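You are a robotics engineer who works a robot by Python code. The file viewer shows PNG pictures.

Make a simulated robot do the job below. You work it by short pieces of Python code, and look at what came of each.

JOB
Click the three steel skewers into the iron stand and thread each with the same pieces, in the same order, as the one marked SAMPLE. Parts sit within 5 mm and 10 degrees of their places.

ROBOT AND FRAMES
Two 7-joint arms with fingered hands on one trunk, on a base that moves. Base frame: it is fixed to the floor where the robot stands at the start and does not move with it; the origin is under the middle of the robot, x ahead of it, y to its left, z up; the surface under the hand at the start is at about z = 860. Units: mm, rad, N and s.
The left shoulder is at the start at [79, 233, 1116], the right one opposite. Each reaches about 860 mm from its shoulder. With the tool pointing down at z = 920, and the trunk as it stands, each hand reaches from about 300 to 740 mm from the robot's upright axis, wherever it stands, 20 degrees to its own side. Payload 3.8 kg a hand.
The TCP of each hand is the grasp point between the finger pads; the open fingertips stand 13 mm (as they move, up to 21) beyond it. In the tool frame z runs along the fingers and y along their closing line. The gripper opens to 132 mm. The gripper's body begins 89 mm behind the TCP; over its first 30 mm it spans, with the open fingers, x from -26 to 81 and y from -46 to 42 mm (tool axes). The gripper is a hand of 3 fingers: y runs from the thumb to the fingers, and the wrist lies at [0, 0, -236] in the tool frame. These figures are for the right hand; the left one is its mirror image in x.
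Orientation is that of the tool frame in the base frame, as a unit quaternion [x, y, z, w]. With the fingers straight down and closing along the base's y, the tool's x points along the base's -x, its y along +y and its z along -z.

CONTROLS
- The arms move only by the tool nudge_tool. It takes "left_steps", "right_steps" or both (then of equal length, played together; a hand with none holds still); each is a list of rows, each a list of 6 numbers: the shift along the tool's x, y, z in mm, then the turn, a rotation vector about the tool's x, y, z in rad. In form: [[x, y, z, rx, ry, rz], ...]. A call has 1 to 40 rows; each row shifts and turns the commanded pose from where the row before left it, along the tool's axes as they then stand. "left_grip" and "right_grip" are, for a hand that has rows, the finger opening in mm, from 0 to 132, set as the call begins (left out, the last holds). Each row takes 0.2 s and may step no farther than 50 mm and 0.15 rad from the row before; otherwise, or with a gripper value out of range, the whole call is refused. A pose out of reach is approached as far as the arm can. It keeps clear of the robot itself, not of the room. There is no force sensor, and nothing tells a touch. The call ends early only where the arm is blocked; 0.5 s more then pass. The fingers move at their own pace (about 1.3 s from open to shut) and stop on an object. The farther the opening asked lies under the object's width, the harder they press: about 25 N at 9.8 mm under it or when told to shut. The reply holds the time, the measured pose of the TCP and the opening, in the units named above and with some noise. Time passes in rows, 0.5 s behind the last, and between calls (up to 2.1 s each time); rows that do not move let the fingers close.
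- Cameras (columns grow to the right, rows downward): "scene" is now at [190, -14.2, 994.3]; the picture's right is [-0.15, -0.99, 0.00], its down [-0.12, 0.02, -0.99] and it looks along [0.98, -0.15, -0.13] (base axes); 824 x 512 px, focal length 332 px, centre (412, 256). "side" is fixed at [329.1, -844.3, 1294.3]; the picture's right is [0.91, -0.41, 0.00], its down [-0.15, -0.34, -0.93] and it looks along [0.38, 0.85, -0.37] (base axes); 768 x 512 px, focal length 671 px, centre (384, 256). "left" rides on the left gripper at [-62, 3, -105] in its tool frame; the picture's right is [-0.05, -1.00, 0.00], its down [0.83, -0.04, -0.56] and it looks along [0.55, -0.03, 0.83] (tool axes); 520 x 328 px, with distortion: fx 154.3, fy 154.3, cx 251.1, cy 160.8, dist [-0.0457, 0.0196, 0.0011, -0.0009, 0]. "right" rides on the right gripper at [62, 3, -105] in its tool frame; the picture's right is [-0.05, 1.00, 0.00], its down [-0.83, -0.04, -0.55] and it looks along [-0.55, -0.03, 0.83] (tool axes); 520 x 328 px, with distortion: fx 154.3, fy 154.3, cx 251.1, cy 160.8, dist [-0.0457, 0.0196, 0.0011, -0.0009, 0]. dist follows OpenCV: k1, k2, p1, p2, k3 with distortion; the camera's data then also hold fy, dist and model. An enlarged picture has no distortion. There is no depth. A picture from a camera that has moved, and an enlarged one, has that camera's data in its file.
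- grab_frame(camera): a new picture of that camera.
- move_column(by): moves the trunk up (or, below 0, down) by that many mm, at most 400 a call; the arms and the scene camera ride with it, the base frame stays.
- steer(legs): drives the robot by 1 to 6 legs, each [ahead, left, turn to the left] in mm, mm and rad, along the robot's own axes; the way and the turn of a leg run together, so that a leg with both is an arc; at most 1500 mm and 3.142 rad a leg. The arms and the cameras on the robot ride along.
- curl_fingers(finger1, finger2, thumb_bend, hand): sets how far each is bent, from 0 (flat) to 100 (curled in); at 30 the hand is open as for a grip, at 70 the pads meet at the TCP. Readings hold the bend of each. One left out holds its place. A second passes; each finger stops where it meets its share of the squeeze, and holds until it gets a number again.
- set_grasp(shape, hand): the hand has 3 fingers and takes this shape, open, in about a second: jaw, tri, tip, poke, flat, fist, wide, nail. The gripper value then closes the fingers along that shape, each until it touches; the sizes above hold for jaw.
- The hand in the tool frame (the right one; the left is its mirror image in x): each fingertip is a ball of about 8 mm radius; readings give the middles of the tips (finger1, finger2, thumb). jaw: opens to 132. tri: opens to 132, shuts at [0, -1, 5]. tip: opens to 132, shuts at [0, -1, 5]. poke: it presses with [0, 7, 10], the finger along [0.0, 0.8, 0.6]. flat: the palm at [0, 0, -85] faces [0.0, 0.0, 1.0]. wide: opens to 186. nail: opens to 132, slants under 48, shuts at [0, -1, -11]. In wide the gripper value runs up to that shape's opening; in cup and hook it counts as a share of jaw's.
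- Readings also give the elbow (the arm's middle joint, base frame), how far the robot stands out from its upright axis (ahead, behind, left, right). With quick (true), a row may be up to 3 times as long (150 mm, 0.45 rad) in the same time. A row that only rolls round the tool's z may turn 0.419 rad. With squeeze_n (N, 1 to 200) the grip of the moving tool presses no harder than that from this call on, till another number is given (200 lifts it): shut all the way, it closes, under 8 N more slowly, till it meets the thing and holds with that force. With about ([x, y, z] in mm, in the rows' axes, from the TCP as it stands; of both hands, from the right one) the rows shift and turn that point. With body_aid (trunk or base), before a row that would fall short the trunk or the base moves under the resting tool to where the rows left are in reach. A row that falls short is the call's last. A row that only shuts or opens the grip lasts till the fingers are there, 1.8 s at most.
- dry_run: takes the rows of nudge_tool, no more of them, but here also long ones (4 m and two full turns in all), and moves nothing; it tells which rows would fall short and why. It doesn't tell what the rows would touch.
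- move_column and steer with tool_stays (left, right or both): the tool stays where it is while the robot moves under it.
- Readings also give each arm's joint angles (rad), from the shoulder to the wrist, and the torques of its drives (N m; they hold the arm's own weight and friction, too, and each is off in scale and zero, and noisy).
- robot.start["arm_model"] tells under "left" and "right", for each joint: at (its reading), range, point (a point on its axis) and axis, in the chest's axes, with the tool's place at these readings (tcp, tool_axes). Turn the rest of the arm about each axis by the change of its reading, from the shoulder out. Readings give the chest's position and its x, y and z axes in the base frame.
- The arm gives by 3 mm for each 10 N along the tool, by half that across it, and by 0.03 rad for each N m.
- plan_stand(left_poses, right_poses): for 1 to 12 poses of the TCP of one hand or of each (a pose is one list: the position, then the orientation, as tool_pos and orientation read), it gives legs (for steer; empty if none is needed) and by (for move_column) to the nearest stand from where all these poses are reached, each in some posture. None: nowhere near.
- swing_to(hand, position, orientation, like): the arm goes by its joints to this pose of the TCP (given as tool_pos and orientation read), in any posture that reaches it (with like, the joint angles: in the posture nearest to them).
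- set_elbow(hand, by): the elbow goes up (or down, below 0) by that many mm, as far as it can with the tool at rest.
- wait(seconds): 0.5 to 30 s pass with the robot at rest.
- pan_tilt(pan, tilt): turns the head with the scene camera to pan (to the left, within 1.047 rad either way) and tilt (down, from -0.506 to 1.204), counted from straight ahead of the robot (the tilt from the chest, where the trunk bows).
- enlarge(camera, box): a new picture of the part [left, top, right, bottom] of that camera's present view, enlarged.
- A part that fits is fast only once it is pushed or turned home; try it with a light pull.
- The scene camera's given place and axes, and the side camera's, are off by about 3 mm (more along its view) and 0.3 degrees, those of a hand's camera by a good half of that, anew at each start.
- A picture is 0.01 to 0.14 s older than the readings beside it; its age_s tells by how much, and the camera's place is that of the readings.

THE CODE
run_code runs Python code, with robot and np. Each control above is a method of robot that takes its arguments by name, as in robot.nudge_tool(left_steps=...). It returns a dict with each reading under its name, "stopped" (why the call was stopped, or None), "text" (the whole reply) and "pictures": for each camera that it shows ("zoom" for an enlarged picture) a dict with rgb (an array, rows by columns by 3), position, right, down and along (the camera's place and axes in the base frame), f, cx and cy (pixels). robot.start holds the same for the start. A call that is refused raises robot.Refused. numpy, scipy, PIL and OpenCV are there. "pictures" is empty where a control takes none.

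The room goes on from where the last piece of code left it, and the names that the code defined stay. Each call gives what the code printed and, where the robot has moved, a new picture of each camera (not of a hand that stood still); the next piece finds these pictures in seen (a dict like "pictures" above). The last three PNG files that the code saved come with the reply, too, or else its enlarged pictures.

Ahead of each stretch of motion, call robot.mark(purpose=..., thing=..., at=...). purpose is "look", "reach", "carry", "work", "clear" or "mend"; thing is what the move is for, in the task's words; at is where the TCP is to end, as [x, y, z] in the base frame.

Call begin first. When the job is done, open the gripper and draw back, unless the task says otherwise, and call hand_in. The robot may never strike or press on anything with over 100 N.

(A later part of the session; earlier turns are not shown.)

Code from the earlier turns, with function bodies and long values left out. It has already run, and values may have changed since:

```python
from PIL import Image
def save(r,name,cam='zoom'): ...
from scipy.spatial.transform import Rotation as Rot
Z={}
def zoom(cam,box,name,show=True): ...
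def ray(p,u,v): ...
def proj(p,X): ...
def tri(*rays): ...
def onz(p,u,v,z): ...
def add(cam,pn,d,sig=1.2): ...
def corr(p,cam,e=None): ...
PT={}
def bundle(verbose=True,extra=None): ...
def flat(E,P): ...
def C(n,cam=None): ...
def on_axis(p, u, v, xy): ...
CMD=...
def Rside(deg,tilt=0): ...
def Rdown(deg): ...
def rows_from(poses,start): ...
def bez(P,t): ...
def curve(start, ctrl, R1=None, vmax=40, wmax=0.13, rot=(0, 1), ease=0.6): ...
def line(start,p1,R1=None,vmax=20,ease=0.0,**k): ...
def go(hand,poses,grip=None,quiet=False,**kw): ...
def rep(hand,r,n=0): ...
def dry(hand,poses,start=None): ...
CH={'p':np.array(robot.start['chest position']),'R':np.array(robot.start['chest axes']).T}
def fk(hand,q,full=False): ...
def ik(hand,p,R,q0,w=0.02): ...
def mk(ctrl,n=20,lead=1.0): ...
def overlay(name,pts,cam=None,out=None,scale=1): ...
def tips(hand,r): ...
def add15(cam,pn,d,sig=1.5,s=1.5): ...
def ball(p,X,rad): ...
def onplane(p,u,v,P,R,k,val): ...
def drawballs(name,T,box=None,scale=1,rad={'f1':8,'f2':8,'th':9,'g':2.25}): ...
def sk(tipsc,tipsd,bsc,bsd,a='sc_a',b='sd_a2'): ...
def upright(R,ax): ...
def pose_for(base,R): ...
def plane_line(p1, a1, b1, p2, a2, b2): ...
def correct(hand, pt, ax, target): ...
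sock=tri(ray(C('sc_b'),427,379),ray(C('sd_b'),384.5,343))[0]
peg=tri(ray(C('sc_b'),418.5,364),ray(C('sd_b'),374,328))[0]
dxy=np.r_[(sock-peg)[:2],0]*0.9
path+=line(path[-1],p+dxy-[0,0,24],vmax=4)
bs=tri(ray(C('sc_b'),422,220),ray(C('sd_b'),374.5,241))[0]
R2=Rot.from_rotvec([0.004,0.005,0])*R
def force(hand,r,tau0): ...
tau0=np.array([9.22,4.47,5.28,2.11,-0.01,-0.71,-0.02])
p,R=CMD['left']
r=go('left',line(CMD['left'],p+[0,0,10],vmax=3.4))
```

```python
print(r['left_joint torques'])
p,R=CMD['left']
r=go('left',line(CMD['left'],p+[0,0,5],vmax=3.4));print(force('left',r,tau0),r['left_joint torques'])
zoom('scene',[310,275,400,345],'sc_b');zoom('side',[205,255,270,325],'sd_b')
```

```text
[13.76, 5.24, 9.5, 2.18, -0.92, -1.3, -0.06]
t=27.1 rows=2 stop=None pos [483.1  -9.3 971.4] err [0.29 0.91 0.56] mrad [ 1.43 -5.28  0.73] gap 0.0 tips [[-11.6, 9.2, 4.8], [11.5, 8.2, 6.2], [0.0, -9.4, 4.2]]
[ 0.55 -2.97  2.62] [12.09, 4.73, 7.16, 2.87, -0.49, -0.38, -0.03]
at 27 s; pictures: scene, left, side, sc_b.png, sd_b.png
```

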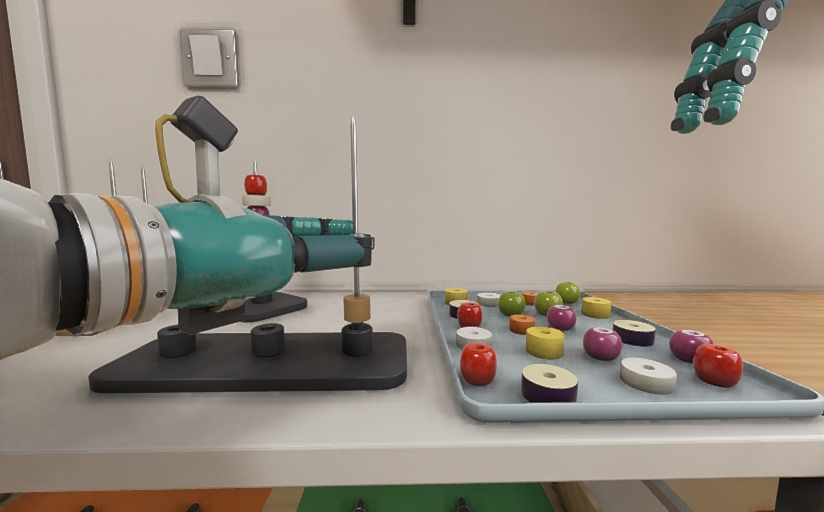

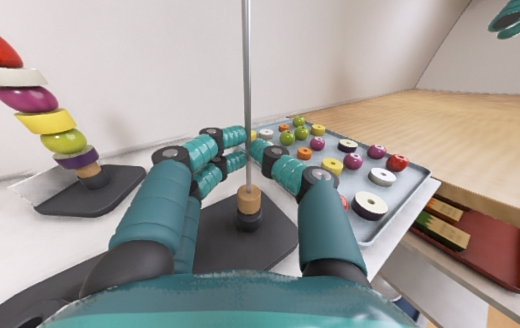

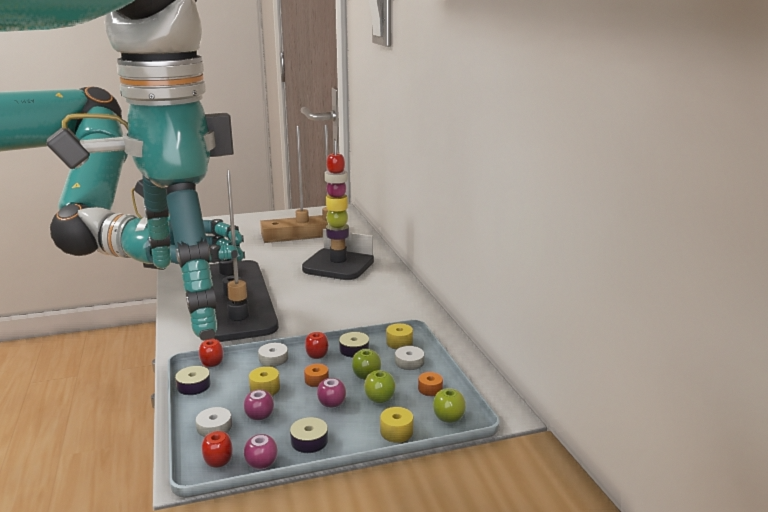

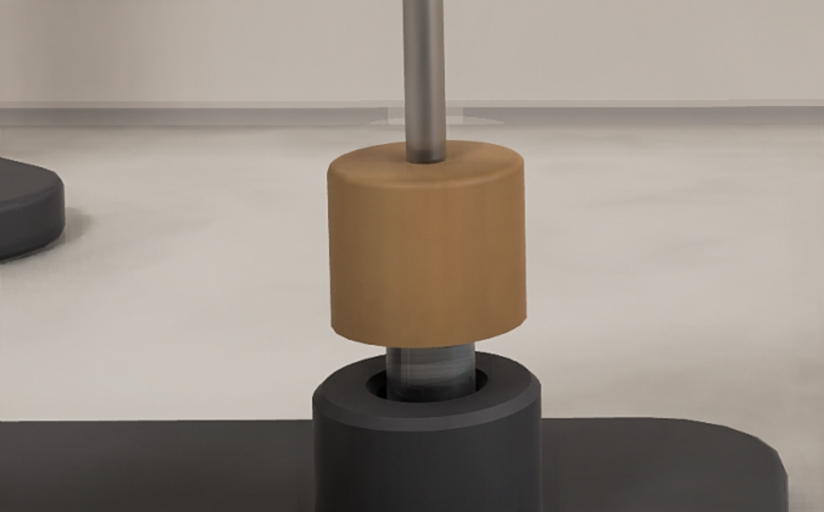

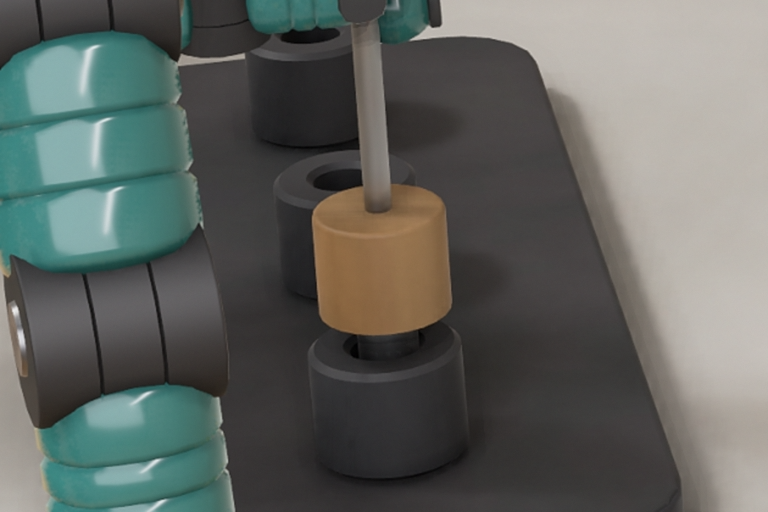

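```python
p,R=CMD['left'];print(p)
up=line(CMD['left'],p+[-0.5,0,14],vmax=7)
dn=line(up[-1],p+[0,0,0],vmax=4.7)+line((p,R),np.r_[p[:2]+[0.6,-0.6],932.5],vmax=6)
print(dry('left',up+dn+[(np.r_[p[:2],915],R)])['text'])
robot.mark(purpose='mend',thing='first steel skewer',at=[float(v) for v in dn[-1][0]])
r=go('left',up)
zoom('scene',[310,275,400,345],'sc_b');zoom('side',[205,255,270,325],'sd_b')
```

```text
[482.81 -10.21 970.84]
every row is in reach
left fingertips at the last pose, as now bent (base frame): [[492.0, -6.0, 927.0], [492.0, -7.0, 903.0], [479.0, -19.0, 915.0]]
t=28.0 rows=3 stop=None pos [480.9 -10.5 985.2] err [-1.41 -0.29  0.36] mrad [ 3.21 -4.4  -0.09] gap 0.0 tips [[-11.6, 9.2, 4.8], [11.5, 8.2, 6.2], [0.0, -9.4, 4.2]]
at 28 s; pictures: scene, left, side, sc_b.png, sd_b.png
```

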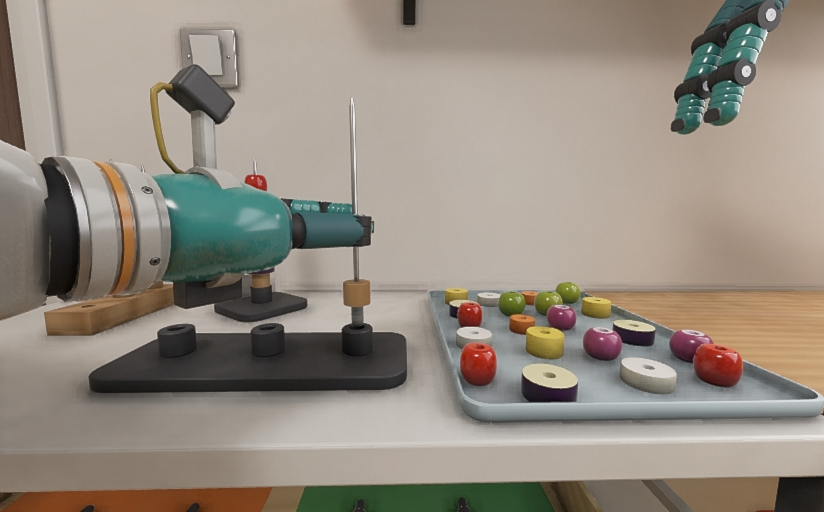

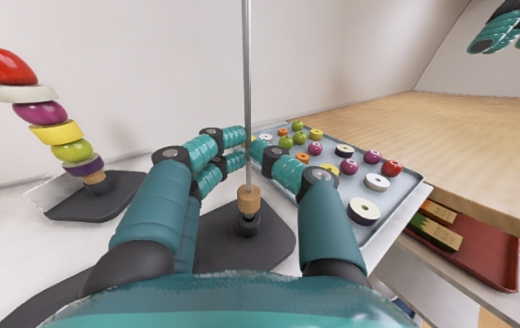

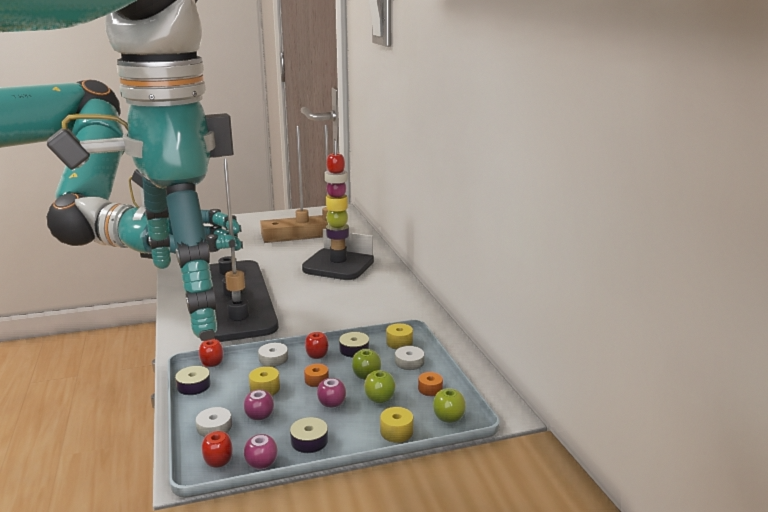

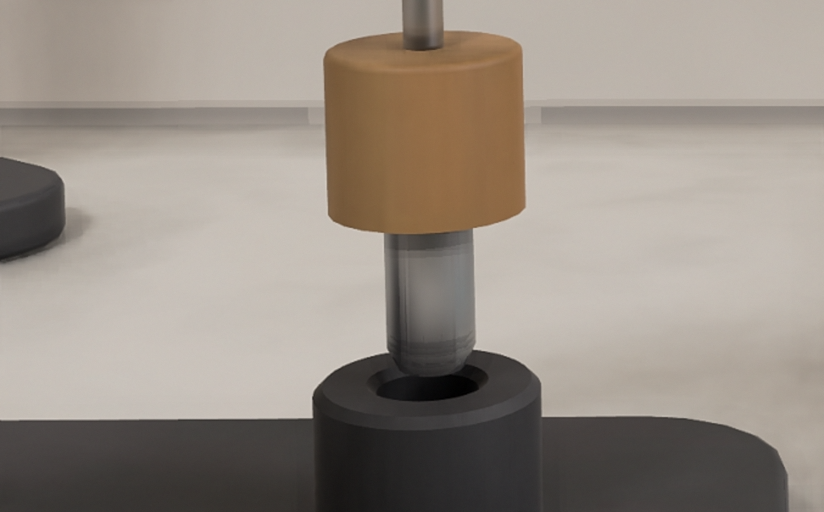

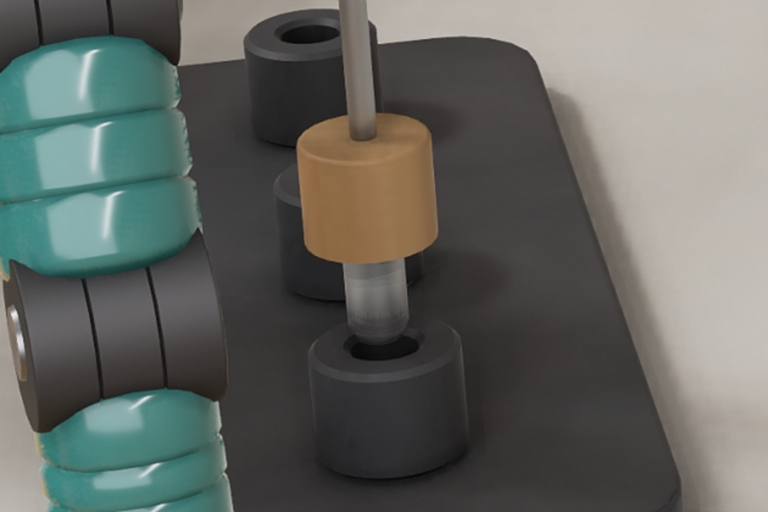

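```python
p,R=CMD['left'];xy=np.array([483.3,-10.4])
robot.mark(purpose='work',thing='first steel skewer',at=[483.3,-10.4,925.])
path=line(CMD['left'],np.r_[xy,970],vmax=5);path+=line(path[-1],np.r_[xy,940],vmax=6)
r=go('left',path);print(force('left',r,tau0),r['left_joint torques'],r['left_bend'],r['left_joint angles'])
zoom('scene',[300,255,410,345],'sc_b');zoom('side',[205,245,270,325],'sd_b');zoom('left',[200,110,300,230],'lf_b')
```

```text
t=30.2 rows=9 stop=None pos [483.8 -12.8 943.7] err [ 0.5 -2.4  3.7] mrad [ -1.48 -13.19  -2.1 ] gap 0.0 tips [[-12.8, 8.0, 4.1], [12.0, 7.2, 6.2], [0.0, -8.0, 4.7]]
[-4.01  2.34 -3.91] [7.37, 4.76, 1.59, 2.58, 0.55, -0.09, -0.04] [70.0, 70.0, 70.0] [1.649, 1.012, -1.747, 2.361, -0.674, -1.152, -2.793]
at 30 s; pictures: scene, left, side, sc_b.png, sd_b.png, lf_b.png
```

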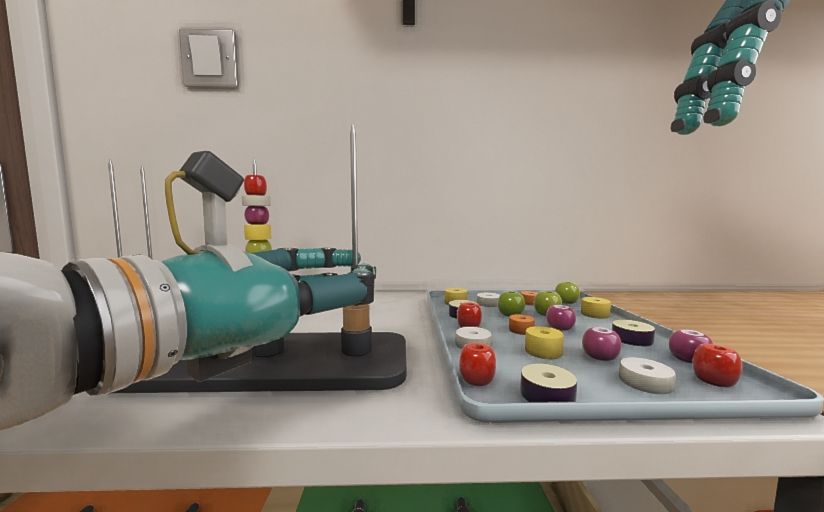

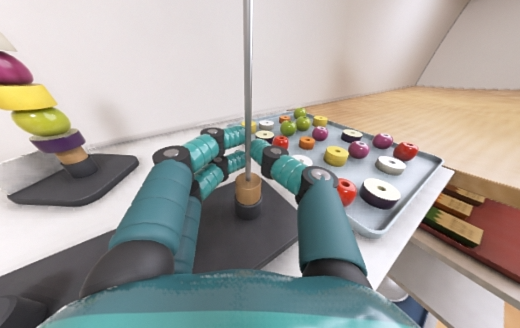

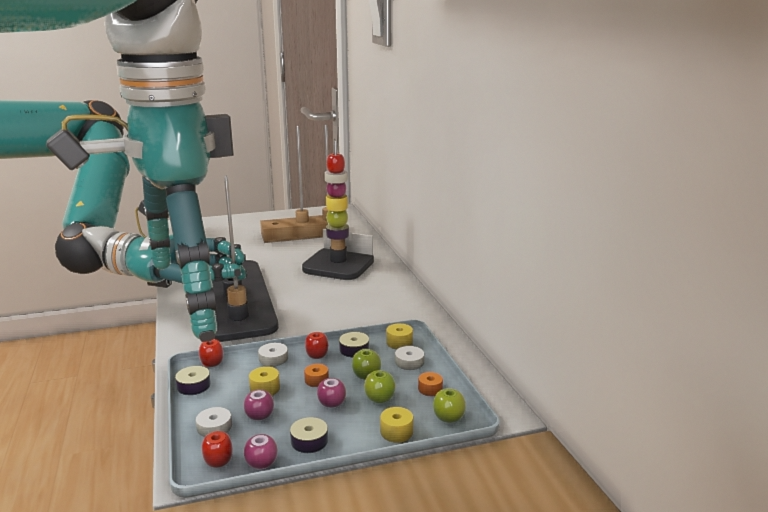

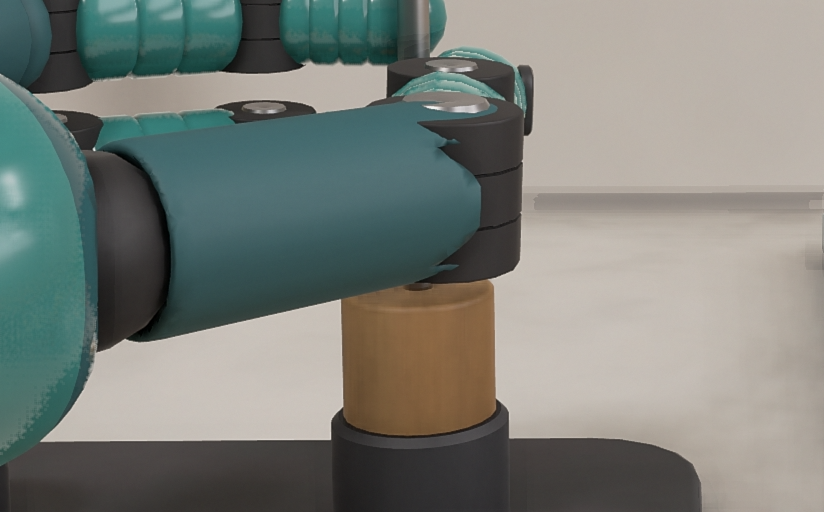

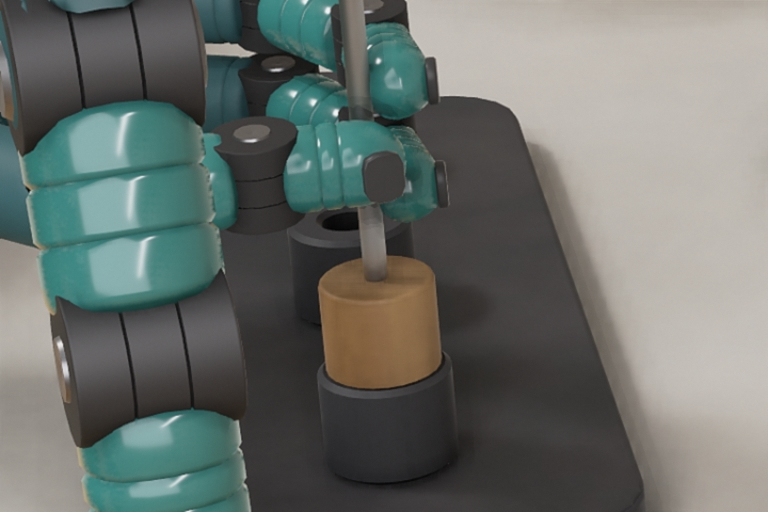

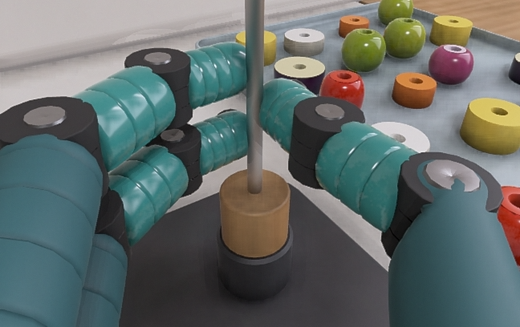

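```python
p,R=CMD['left'];b=R.apply([0,0,-3.0]);b[2]=0
path=[(p+b+[0,0,-4],R)];path+=line(path[-1],p+b+[0,0,-19],vmax=4)
r=go('left',path);print(force('left',r,tau0),r['left_joint torques'],r['left_bend'],r['left_joint angles'])
zoom('scene',[300,255,410,345],'sc_b');zoom('side',[205,245,270,325],'sd_b');zoom('left',[200,110,300,230],'lf_b')
```

```text
t=31.3 rows=5 stop=None pos [481.6 -10.6 931.3] err [ 0.6  -2.13 10.3 ] mrad [ -7.5  -21.46  -5.44] gap 0.0 tips [[-13.0, 8.7, 5.5], [12.7, 8.3, 6.0], [-0.1, -8.9, 5.0]]
[ -3.61  -0.49 -12.24] [3.63, 3.84, -2.77, 1.1, 1.71, 1.23, 0.0] [69.0, 70.0, 70.0] [1.625, 0.997, -1.775, 2.337, -0.733, -1.164, -2.772]
at 31 s; pictures: scene, left, side, sc_b.png, sd_b.png, lf_b.png
```

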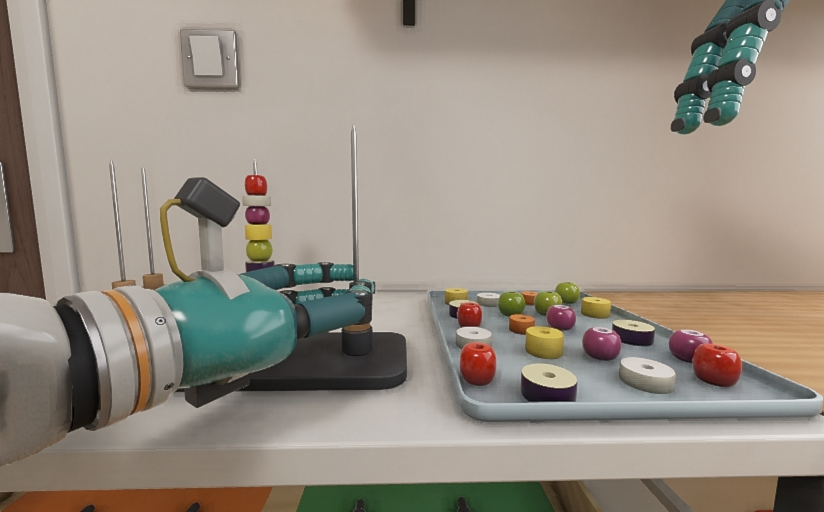

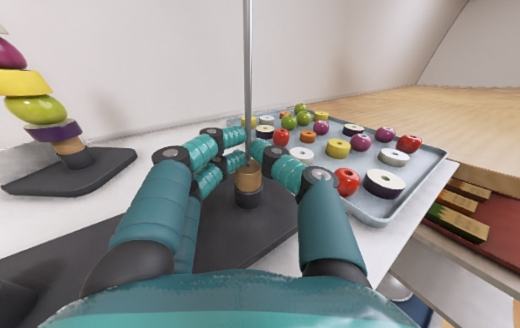

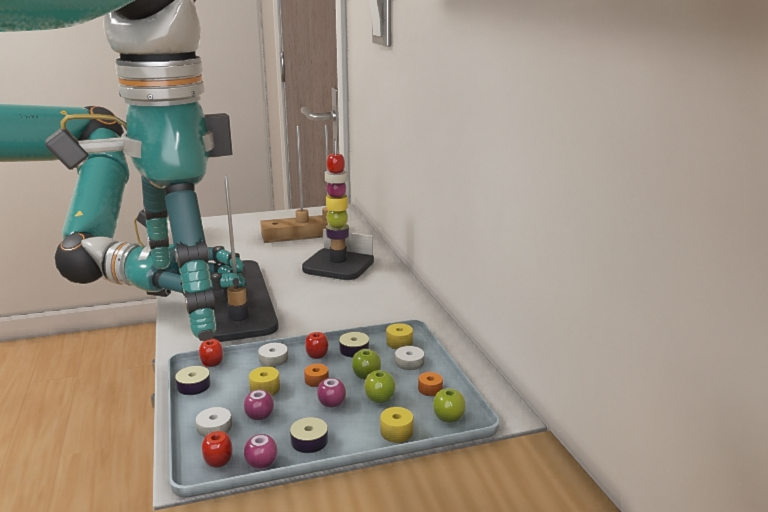

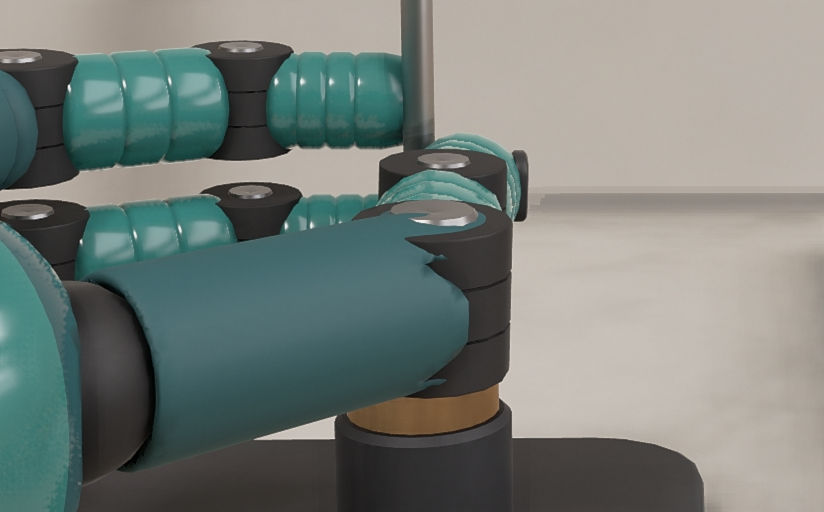

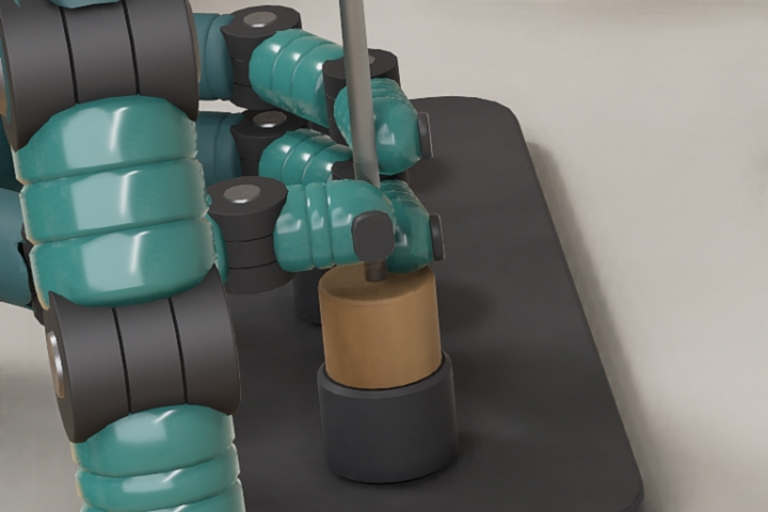

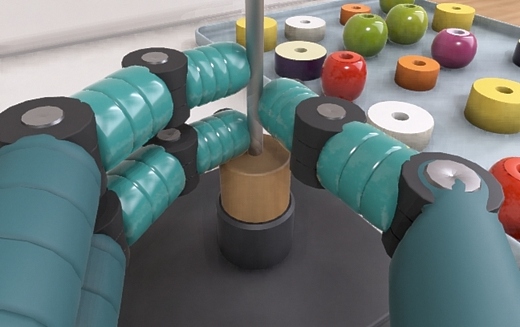

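```python
p,R=CMD['left'];b=R.apply([0,0,-1.0]);b[2]=0
r=go('left',line(CMD['left'],p+b+[0,0,-8],vmax=4));print(force('left',r,tau0),r['left_joint torques'])
zoom('side',[205,245,270,325],'sd_b0')
r=go('left',line(CMD['left'],np.r_[481.3,-9.3,950],vmax=6.5));print(force('left',r,tau0),r['left_joint torques'],r['left_bend'])
zoom('scene',[300,255,410,345],'sc_b');zoom('side',[205,245,270,325],'sd_b')
```

```text
t=32.1 rows=3 stop=None pos [480.5  -9.9 931.4] err [ 0.26 -2.07 18.4 ] mrad [-12.48 -39.31  -1.35] gap 0.0 tips [[-10.9, 9.7, 5.6], [12.7, 8.3, 6.0], [0.0, -8.3, 3.2]]
[ -4.24  -5.   -24.51] [-1.43, 1.96, -9.11, -0.36, 3.44, 3.39, 0.12]
t=33.9 rows=6 stop=None pos [483.1  -8.6 955.5] err [1.8 0.7 5.5] mrad [-1.33 -8.69 -3.83] gap 0.0 tips [[-12.3, 9.0, 4.9], [12.7, 8.3, 6.0], [0.4, -9.2, 3.6]]
[-0.4  -2.04  2.23] [11.01, 4.79, 7.07, 3.05, -0.47, -0.36, -0.04] [69.0, 70.0, 70.0]
at 34 s; pictures: scene, left, side, sd_b0.png, sc_b.png, sd_b.png
```

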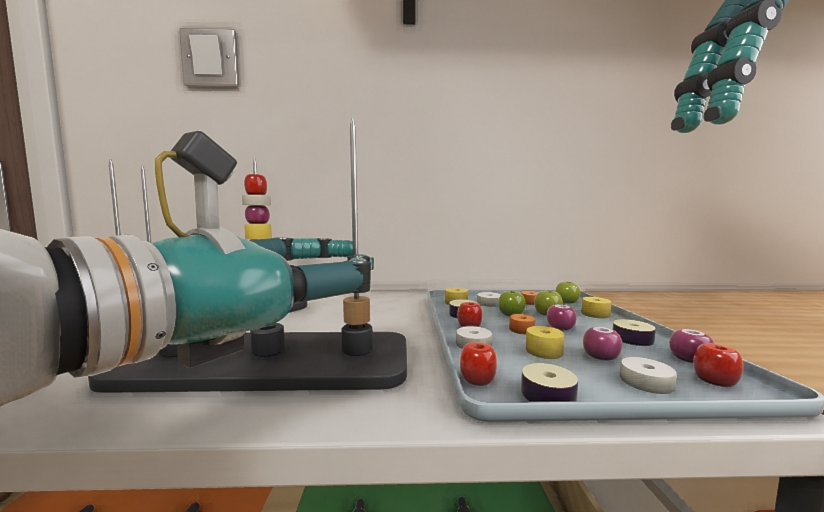

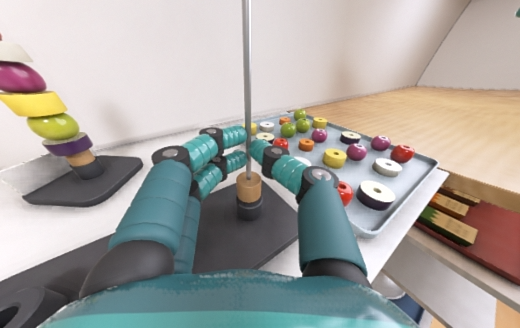

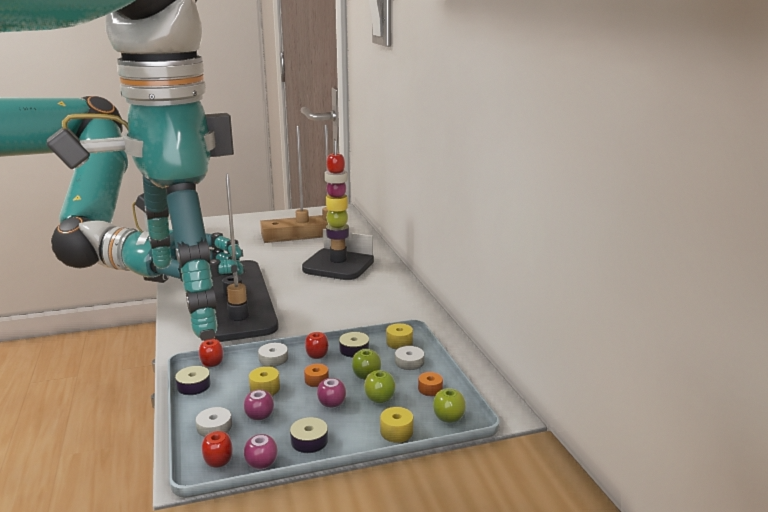

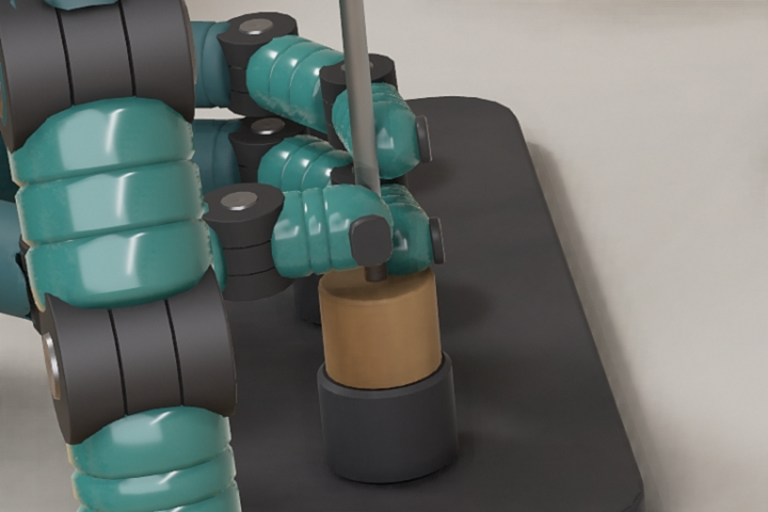

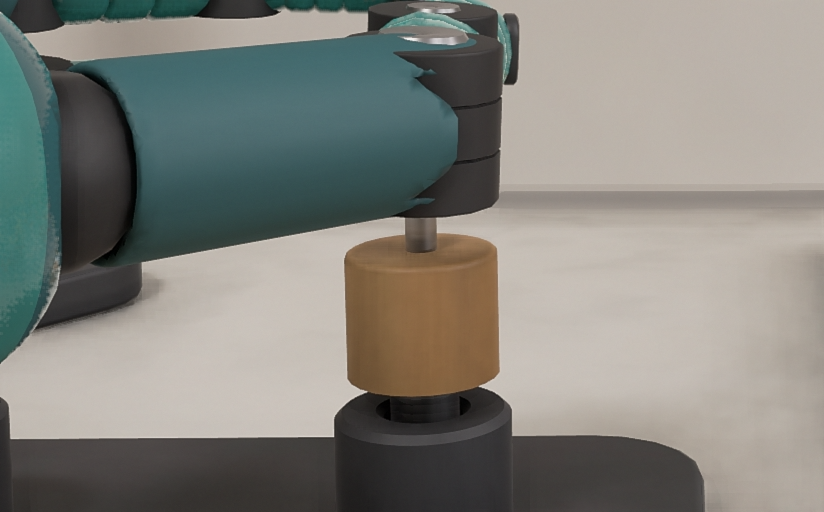

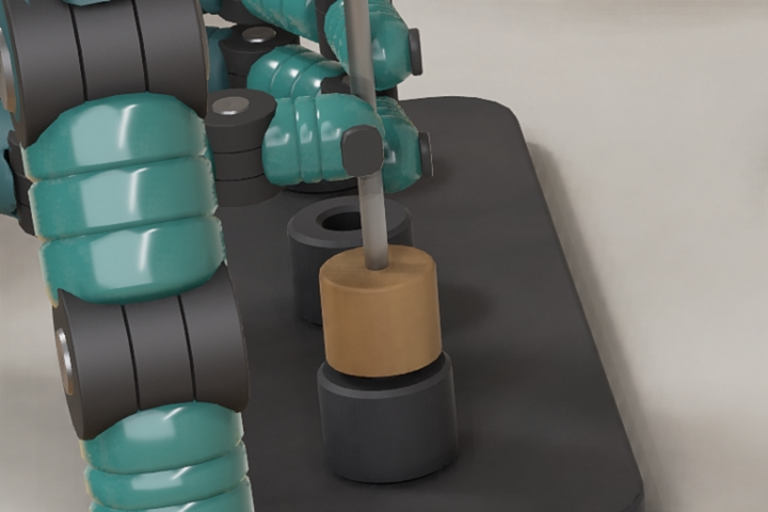

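```python
p,R=CMD['left']
robot.mark(purpose='mend',thing='first steel skewer',at=[481.3,-9.3,928.])
r=go('left',line(CMD['left'],p+[0,0,19],vmax=7))
zoom('scene',[290,70,420,360],'sc_a');zoom('scene',[310,275,400,345],'sc_b');zoom('side',[205,255,270,325],'sd_b')
```

```text
t=34.8 rows=3 stop=None pos [478.8  -8.8 969.1] err [-2.5  0.5  0.1] mrad [ 1.93 -3.83 -5.04] gap 0.0 tips [[-12.3, 9.0, 4.9], [12.7, 8.3, 6.0], [0.4, -9.2, 3.6]]
at 35 s; pictures: scene, left, side, sc_a.png, sc_b.png, sd_b.png
```

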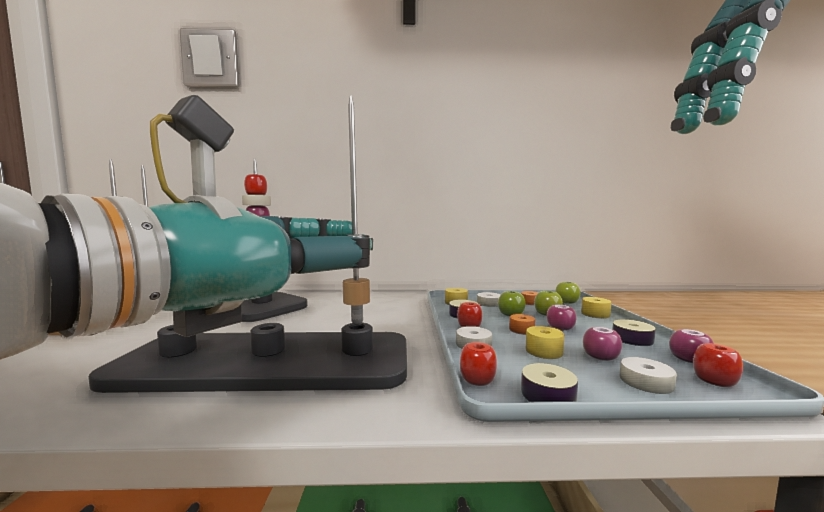

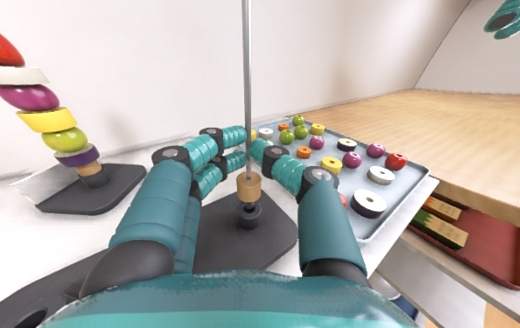

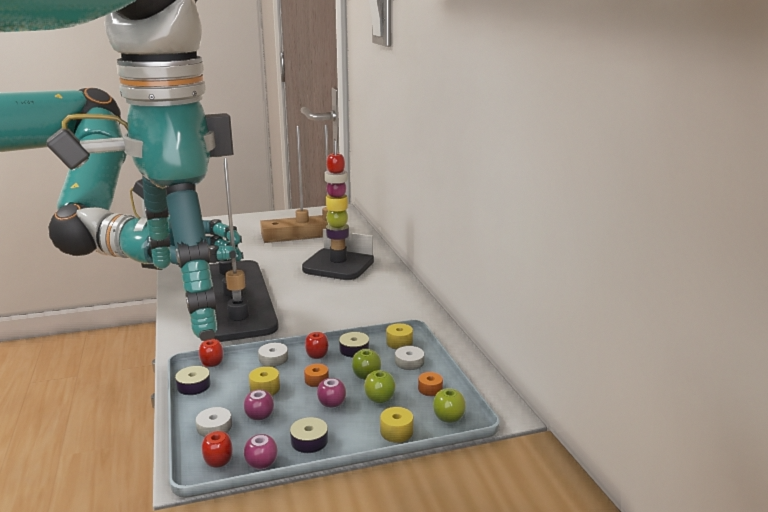

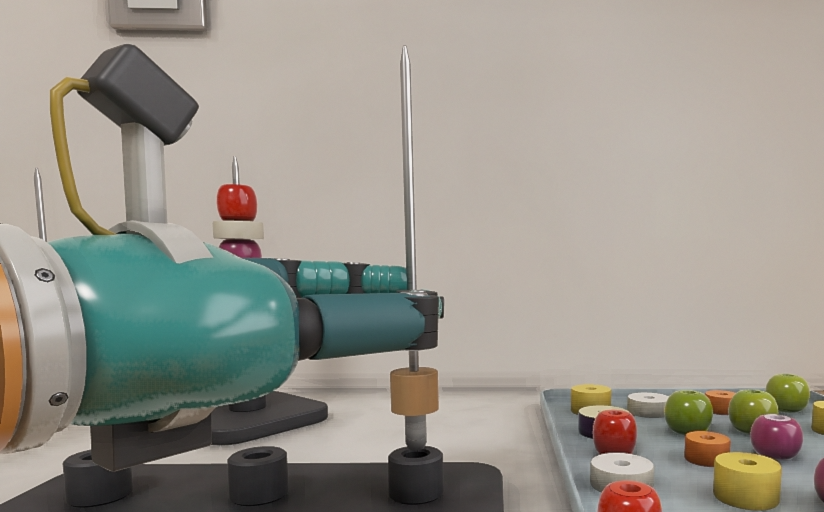

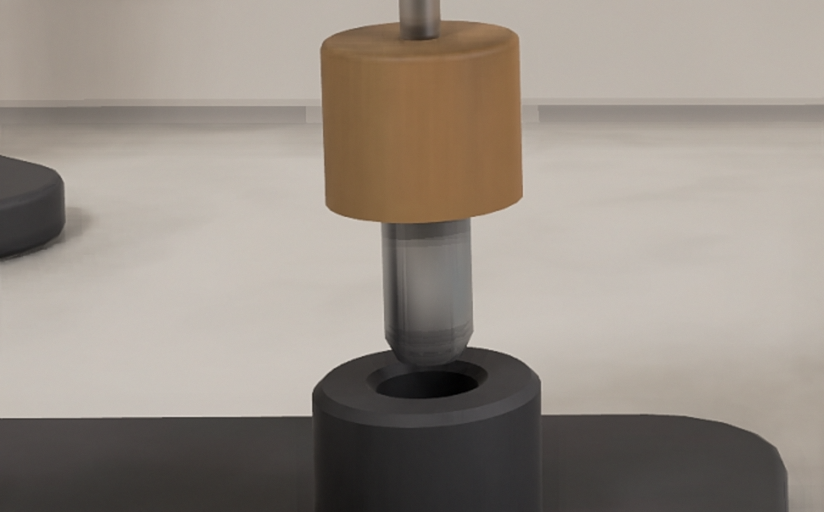

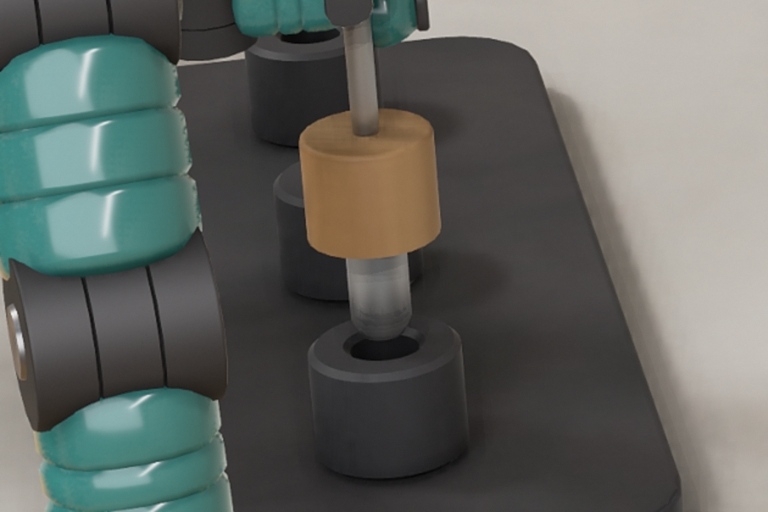

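```python
p,R=CMD['left'];xy=np.array([481.9,-9.7])
robot.mark(purpose='work',thing='first steel skewer',at=[481.3,-9.3,931.])
path=line(CMD['left'],np.r_[xy,955],vmax=5);path+=line(path[-1],np.r_[xy+[-0.8,0.8],920],vmax=7)
r=go('left',path);print(force('left',r,tau0),r['left_joint torques'],r['left_bend'])
zoom('side',[205,245,270,325],'sd_b0')
r=go('left',line(CMD['left'],np.r_[481.3,-9.3,935],vmax=5));print(force('left',r,tau0),r['left_joint torques'],r['left_bend'])
zoom('scene',[300,255,410,345],'sc_b');zoom('side',[205,245,270,325],'sd_b')
```

```text
t=36.9 rows=9 stop=None pos [480.8  -8.7 930.5] err [-0.3  0.2 10.5] mrad [ -7.64 -25.96  -3.71] gap 0.0 tips [[-12.3, 9.0, 4.9], [12.7, 8.3, 6.0], [0.4, -9.2, 3.6]]
[ -2.74  -1.88 -14.8 ] [2.64, 4.36, -3.45, 0.5, 2.11, 1.72, 0.05] [69.0, 70.0, 70.0]
t=38.0 rows=4 stop=None pos [480.1  -9.1 932.6] err [-1.2  0.2 -2.4] mrad [ 4.23 -1.62 -6.32] gap 0.0 tips [[-12.3, 9.0, 4.9], [12.7, 8.3, 6.0], [0.4, -9.2, 3.6]]
[2.38 0.51 7.13] [13.79, 6.45, 9.7, 2.64, -0.92, -1.71, -0.05] [69.0, 70.0, 70.0]
at 38 s; pictures: scene, left, side, sd_b0.png, sc_b.png, sd_b.png
```

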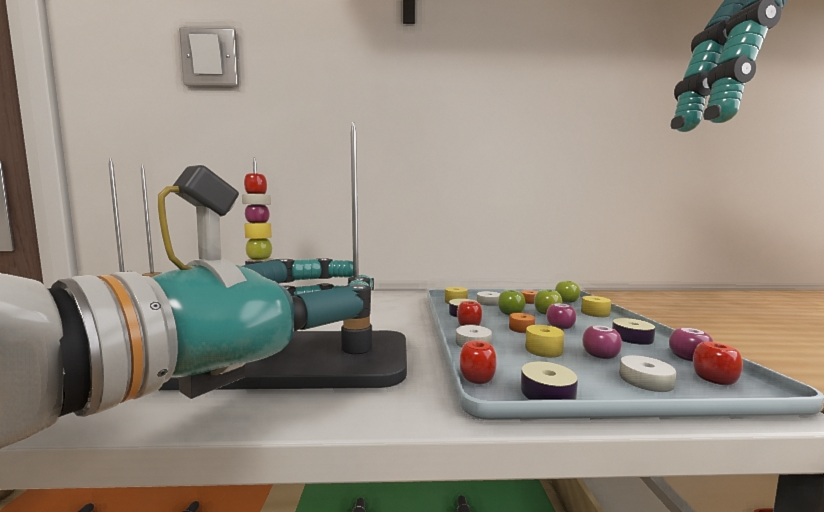

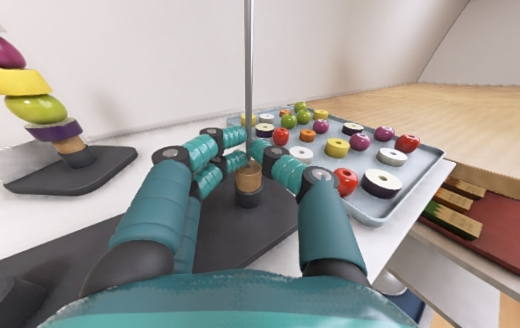

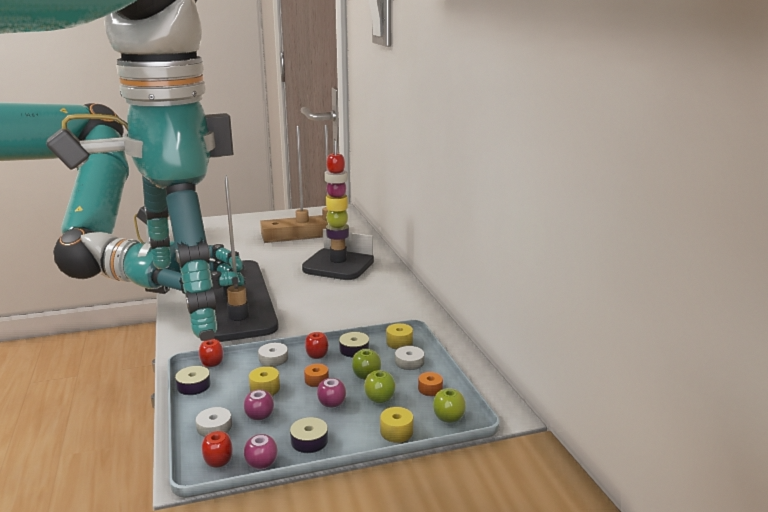

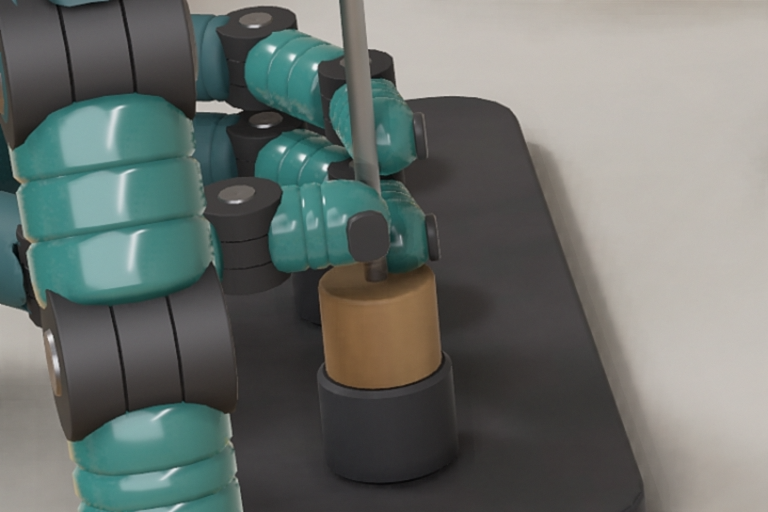

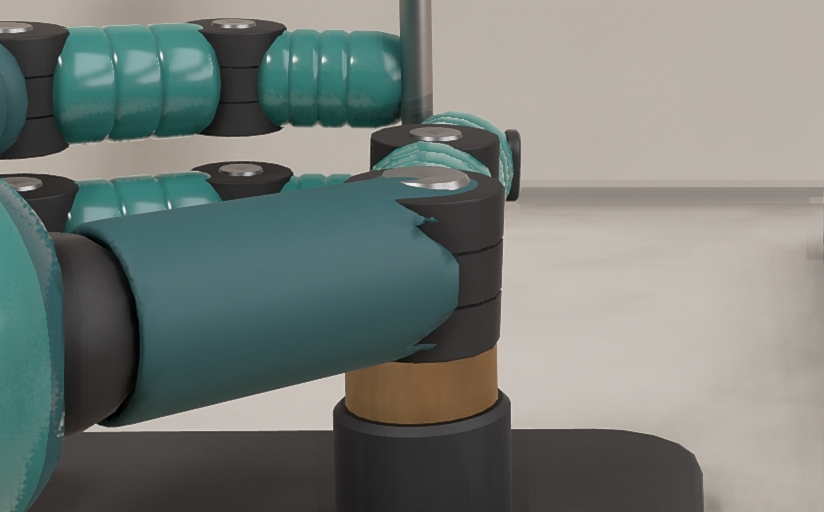

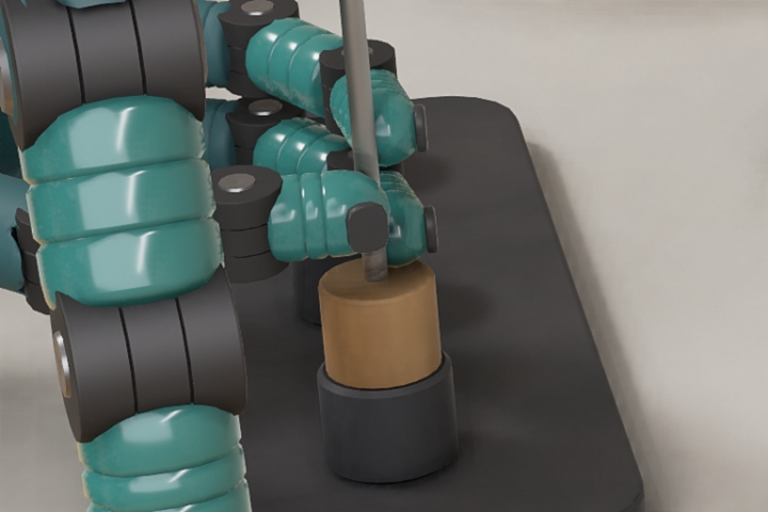

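```python
zoom('side',[205,245,270,325],'sd_b0',0)
p,R=CMD['left']
RP=Rside(-35);G=np.array([0,0.3,3.2]);ZG=945
k2=np.r_[(PT['b2'][:2]*2+PT['tip2'][:2])/3,ZG]
pre2=k2-RP.apply(G+[0,0,25])
robot.mark(purpose='clear',thing='first steel skewer',at=[float(v) for v in p+R.apply([0,0,-25])+[0,0,15]])
r=go('left',[(p-[0,0,1.5],R)],grip=22)
zoom('side',[205,245,270,325],'sd_b',0)
Image.fromarray(np.hstack([Z['sd_b0']['rgb'][:,200:560],Z['sd_b']['rgb'][:,200:560]])).save('cmp.png')
a=p+R.apply([0,0,-25])+[0,0,15]
path=curve(CMD['left'],[p+R.apply([0,0,-15])+[0,0,3],a],vmax=13,ease=0)
path2=curve(path[-1],[a+R.apply([0,0,-30])+[0,0,40],[480,200,985],pre2-RP.apply([0,0,70])+[0,0,10],pre2],RP,vmax=42,ease=0.5)
print([q[0].round().tolist() for q in path+path2]);print(dry('left',path+path2+[(k2,RP)])['text'])
```

```text
t=38.6 rows=1 stop=None pos [481.   -9.8 935.1] err [-0.3 -0.5  1.6] mrad [-0.41 -6.09 -0.14] gap 1.6 tips [[-11.7, 11.1, 4.4], [12.7, 9.0, 5.4], [-0.1, -11.2, 5.4]]
[[474.0, -3.0, 937.0], [468.0, 2.0, 943.0], [462.0, 7.0, 950.0], [457.0, 22.0, 963.0], [458.0, 48.0, 971.0], [465.0, 81.0, 976.0], [476.0, 117.0, 977.0], [491.0, 155.0, 976.0], [509.0, 192.0, 974.0], [530.0, 229.0, 970.0], [553.0, 262.0, 966.0], [578.0, 289.0, 960.0], [604.0, 309.0, 954.0], [630.0, 317.0, 949.0], [650.0, 311.0, 945.0]]
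left hand would fall short: row 5 (row 5: joint 3, 4 at its end (1 is at the shoulder); short by 10.0 mm and 0.0 rad; another posture of the arm reaches the last pose; with body_aid the robot looks for a place from which the rows are in reach)
left fingertips at the last pose, as now bent (base frame): [[686.0, 307.0, 958.0], [686.0, 306.0, 934.0], [665.0, 279.0, 946.0]]
at 39 s; pictures: scene, left, side, cmp.png
```

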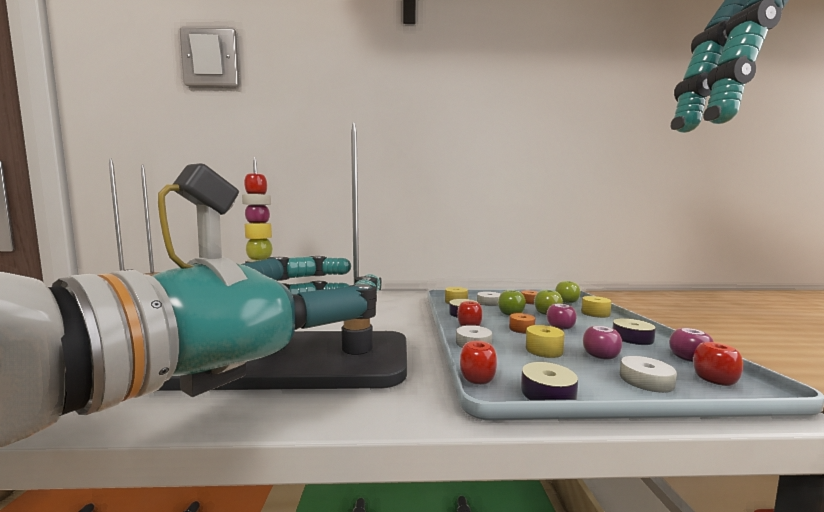

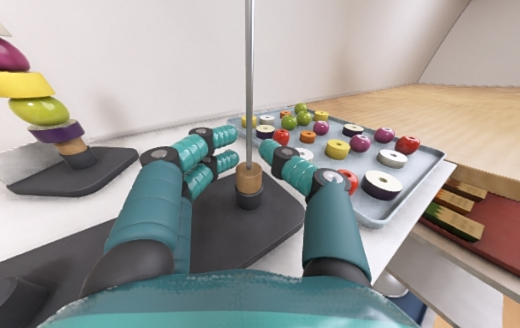

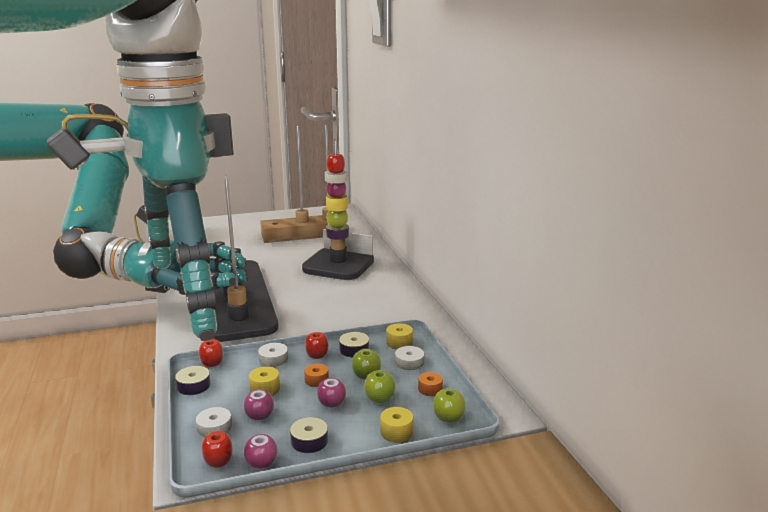

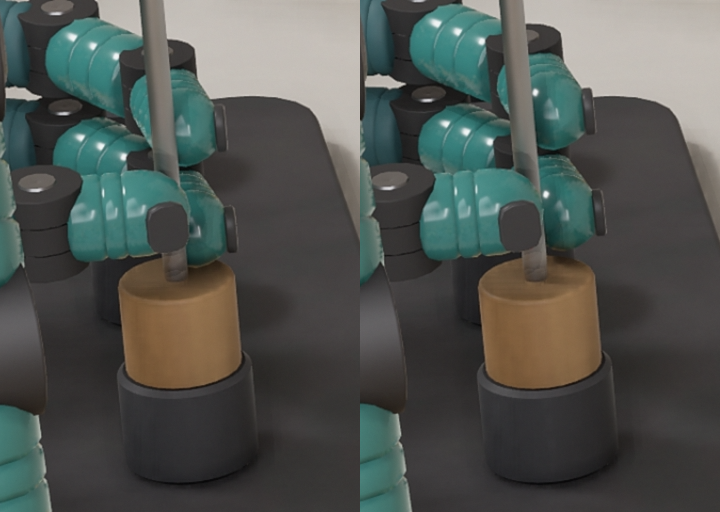

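```python
path2=curve(path[-1],[a+[-2,40,25],[530,200,985],pre2-RP.apply([0,0,60])+[0,0,10],pre2],RP,vmax=42,ease=0.5)
print([q[0].round().tolist() for q in path+path2]);d=dry('left',path+path2+[(k2,RP)]);print(d['text'])
if 'every row' in d['text']:
    robot.mark(purpose='reach',thing='second steel skewer',at=[float(v) for v in k2-RP.apply(G)])
    r=go('left',path+path2);print(r['left_joint angles'],r['left_elbow'])
    zoom('scene',[40,140,180,320],'sc_a',0);zoom('side',[240,110,350,240],'sd_a2',0);zoom('left',[200,90,300,200],'lf_e',0)
    for n in('sc_a','sd_a2','lf_e'): overlay(n,{k:PT[k] for k in('b2','tip2','tip3')}|{'g':k2})
```

```text
[[474.0, -3.0, 937.0], [468.0, 2.0, 943.0], [462.0, 7.0, 950.0], [464.0, 25.0, 958.0], [471.0, 50.0, 964.0], [482.0, 79.0, 968.0], [495.0, 112.0, 971.0], [511.0, 148.0, 972.0], [529.0, 183.0, 971.0], [547.0, 219.0, 969.0], [567.0, 252.0, 965.0], [587.0, 281.0, 961.0], [609.0, 303.0, 955.0], [631.0, 315.0, 949.0], [650.0, 311.0, 945.0]]
every row is in reach
left fingertips at the last pose, as now bent (base frame): [[686.0, 308.0, 958.0], [686.0, 307.0, 934.0], [665.0, 279.0, 946.0]]
t=42.4 rows=15 stop=None pos [647.8 314.4 945.8] err [-1.81  3.22  0.8 ] mrad [-1.35  0.43 -2.67] gap 22.3 tips [[-12.0, 19.4, 4.6], [12.0, 18.9, 4.6], [0.0, -19.7, 3.4]]
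[1.56, 1.555, -1.726, 1.667, -1.77, -0.682, -1.342] [230.6, 525.2, 1126.0]
sc_a b2 [350.3 398.7]; sc_a tip2 [315.   52.8]; sc_a tip3 [405.2  70. ]; sc_a g [342.2 319. ]; 
sd_a2 b2 [411.9 396.3]; sd_a2 tip2 [395.3  62.7]; sd_a2 tip3 [505.3  56.7]; sd_a2 g [408.2 319.7]; 
lf_e b2 [262.2 226.6]; lf_e g [268.1 134.6];
at 42 s; pictures: scene, left, side, sc_a.png, sd_a2.png, lf_e.png
```

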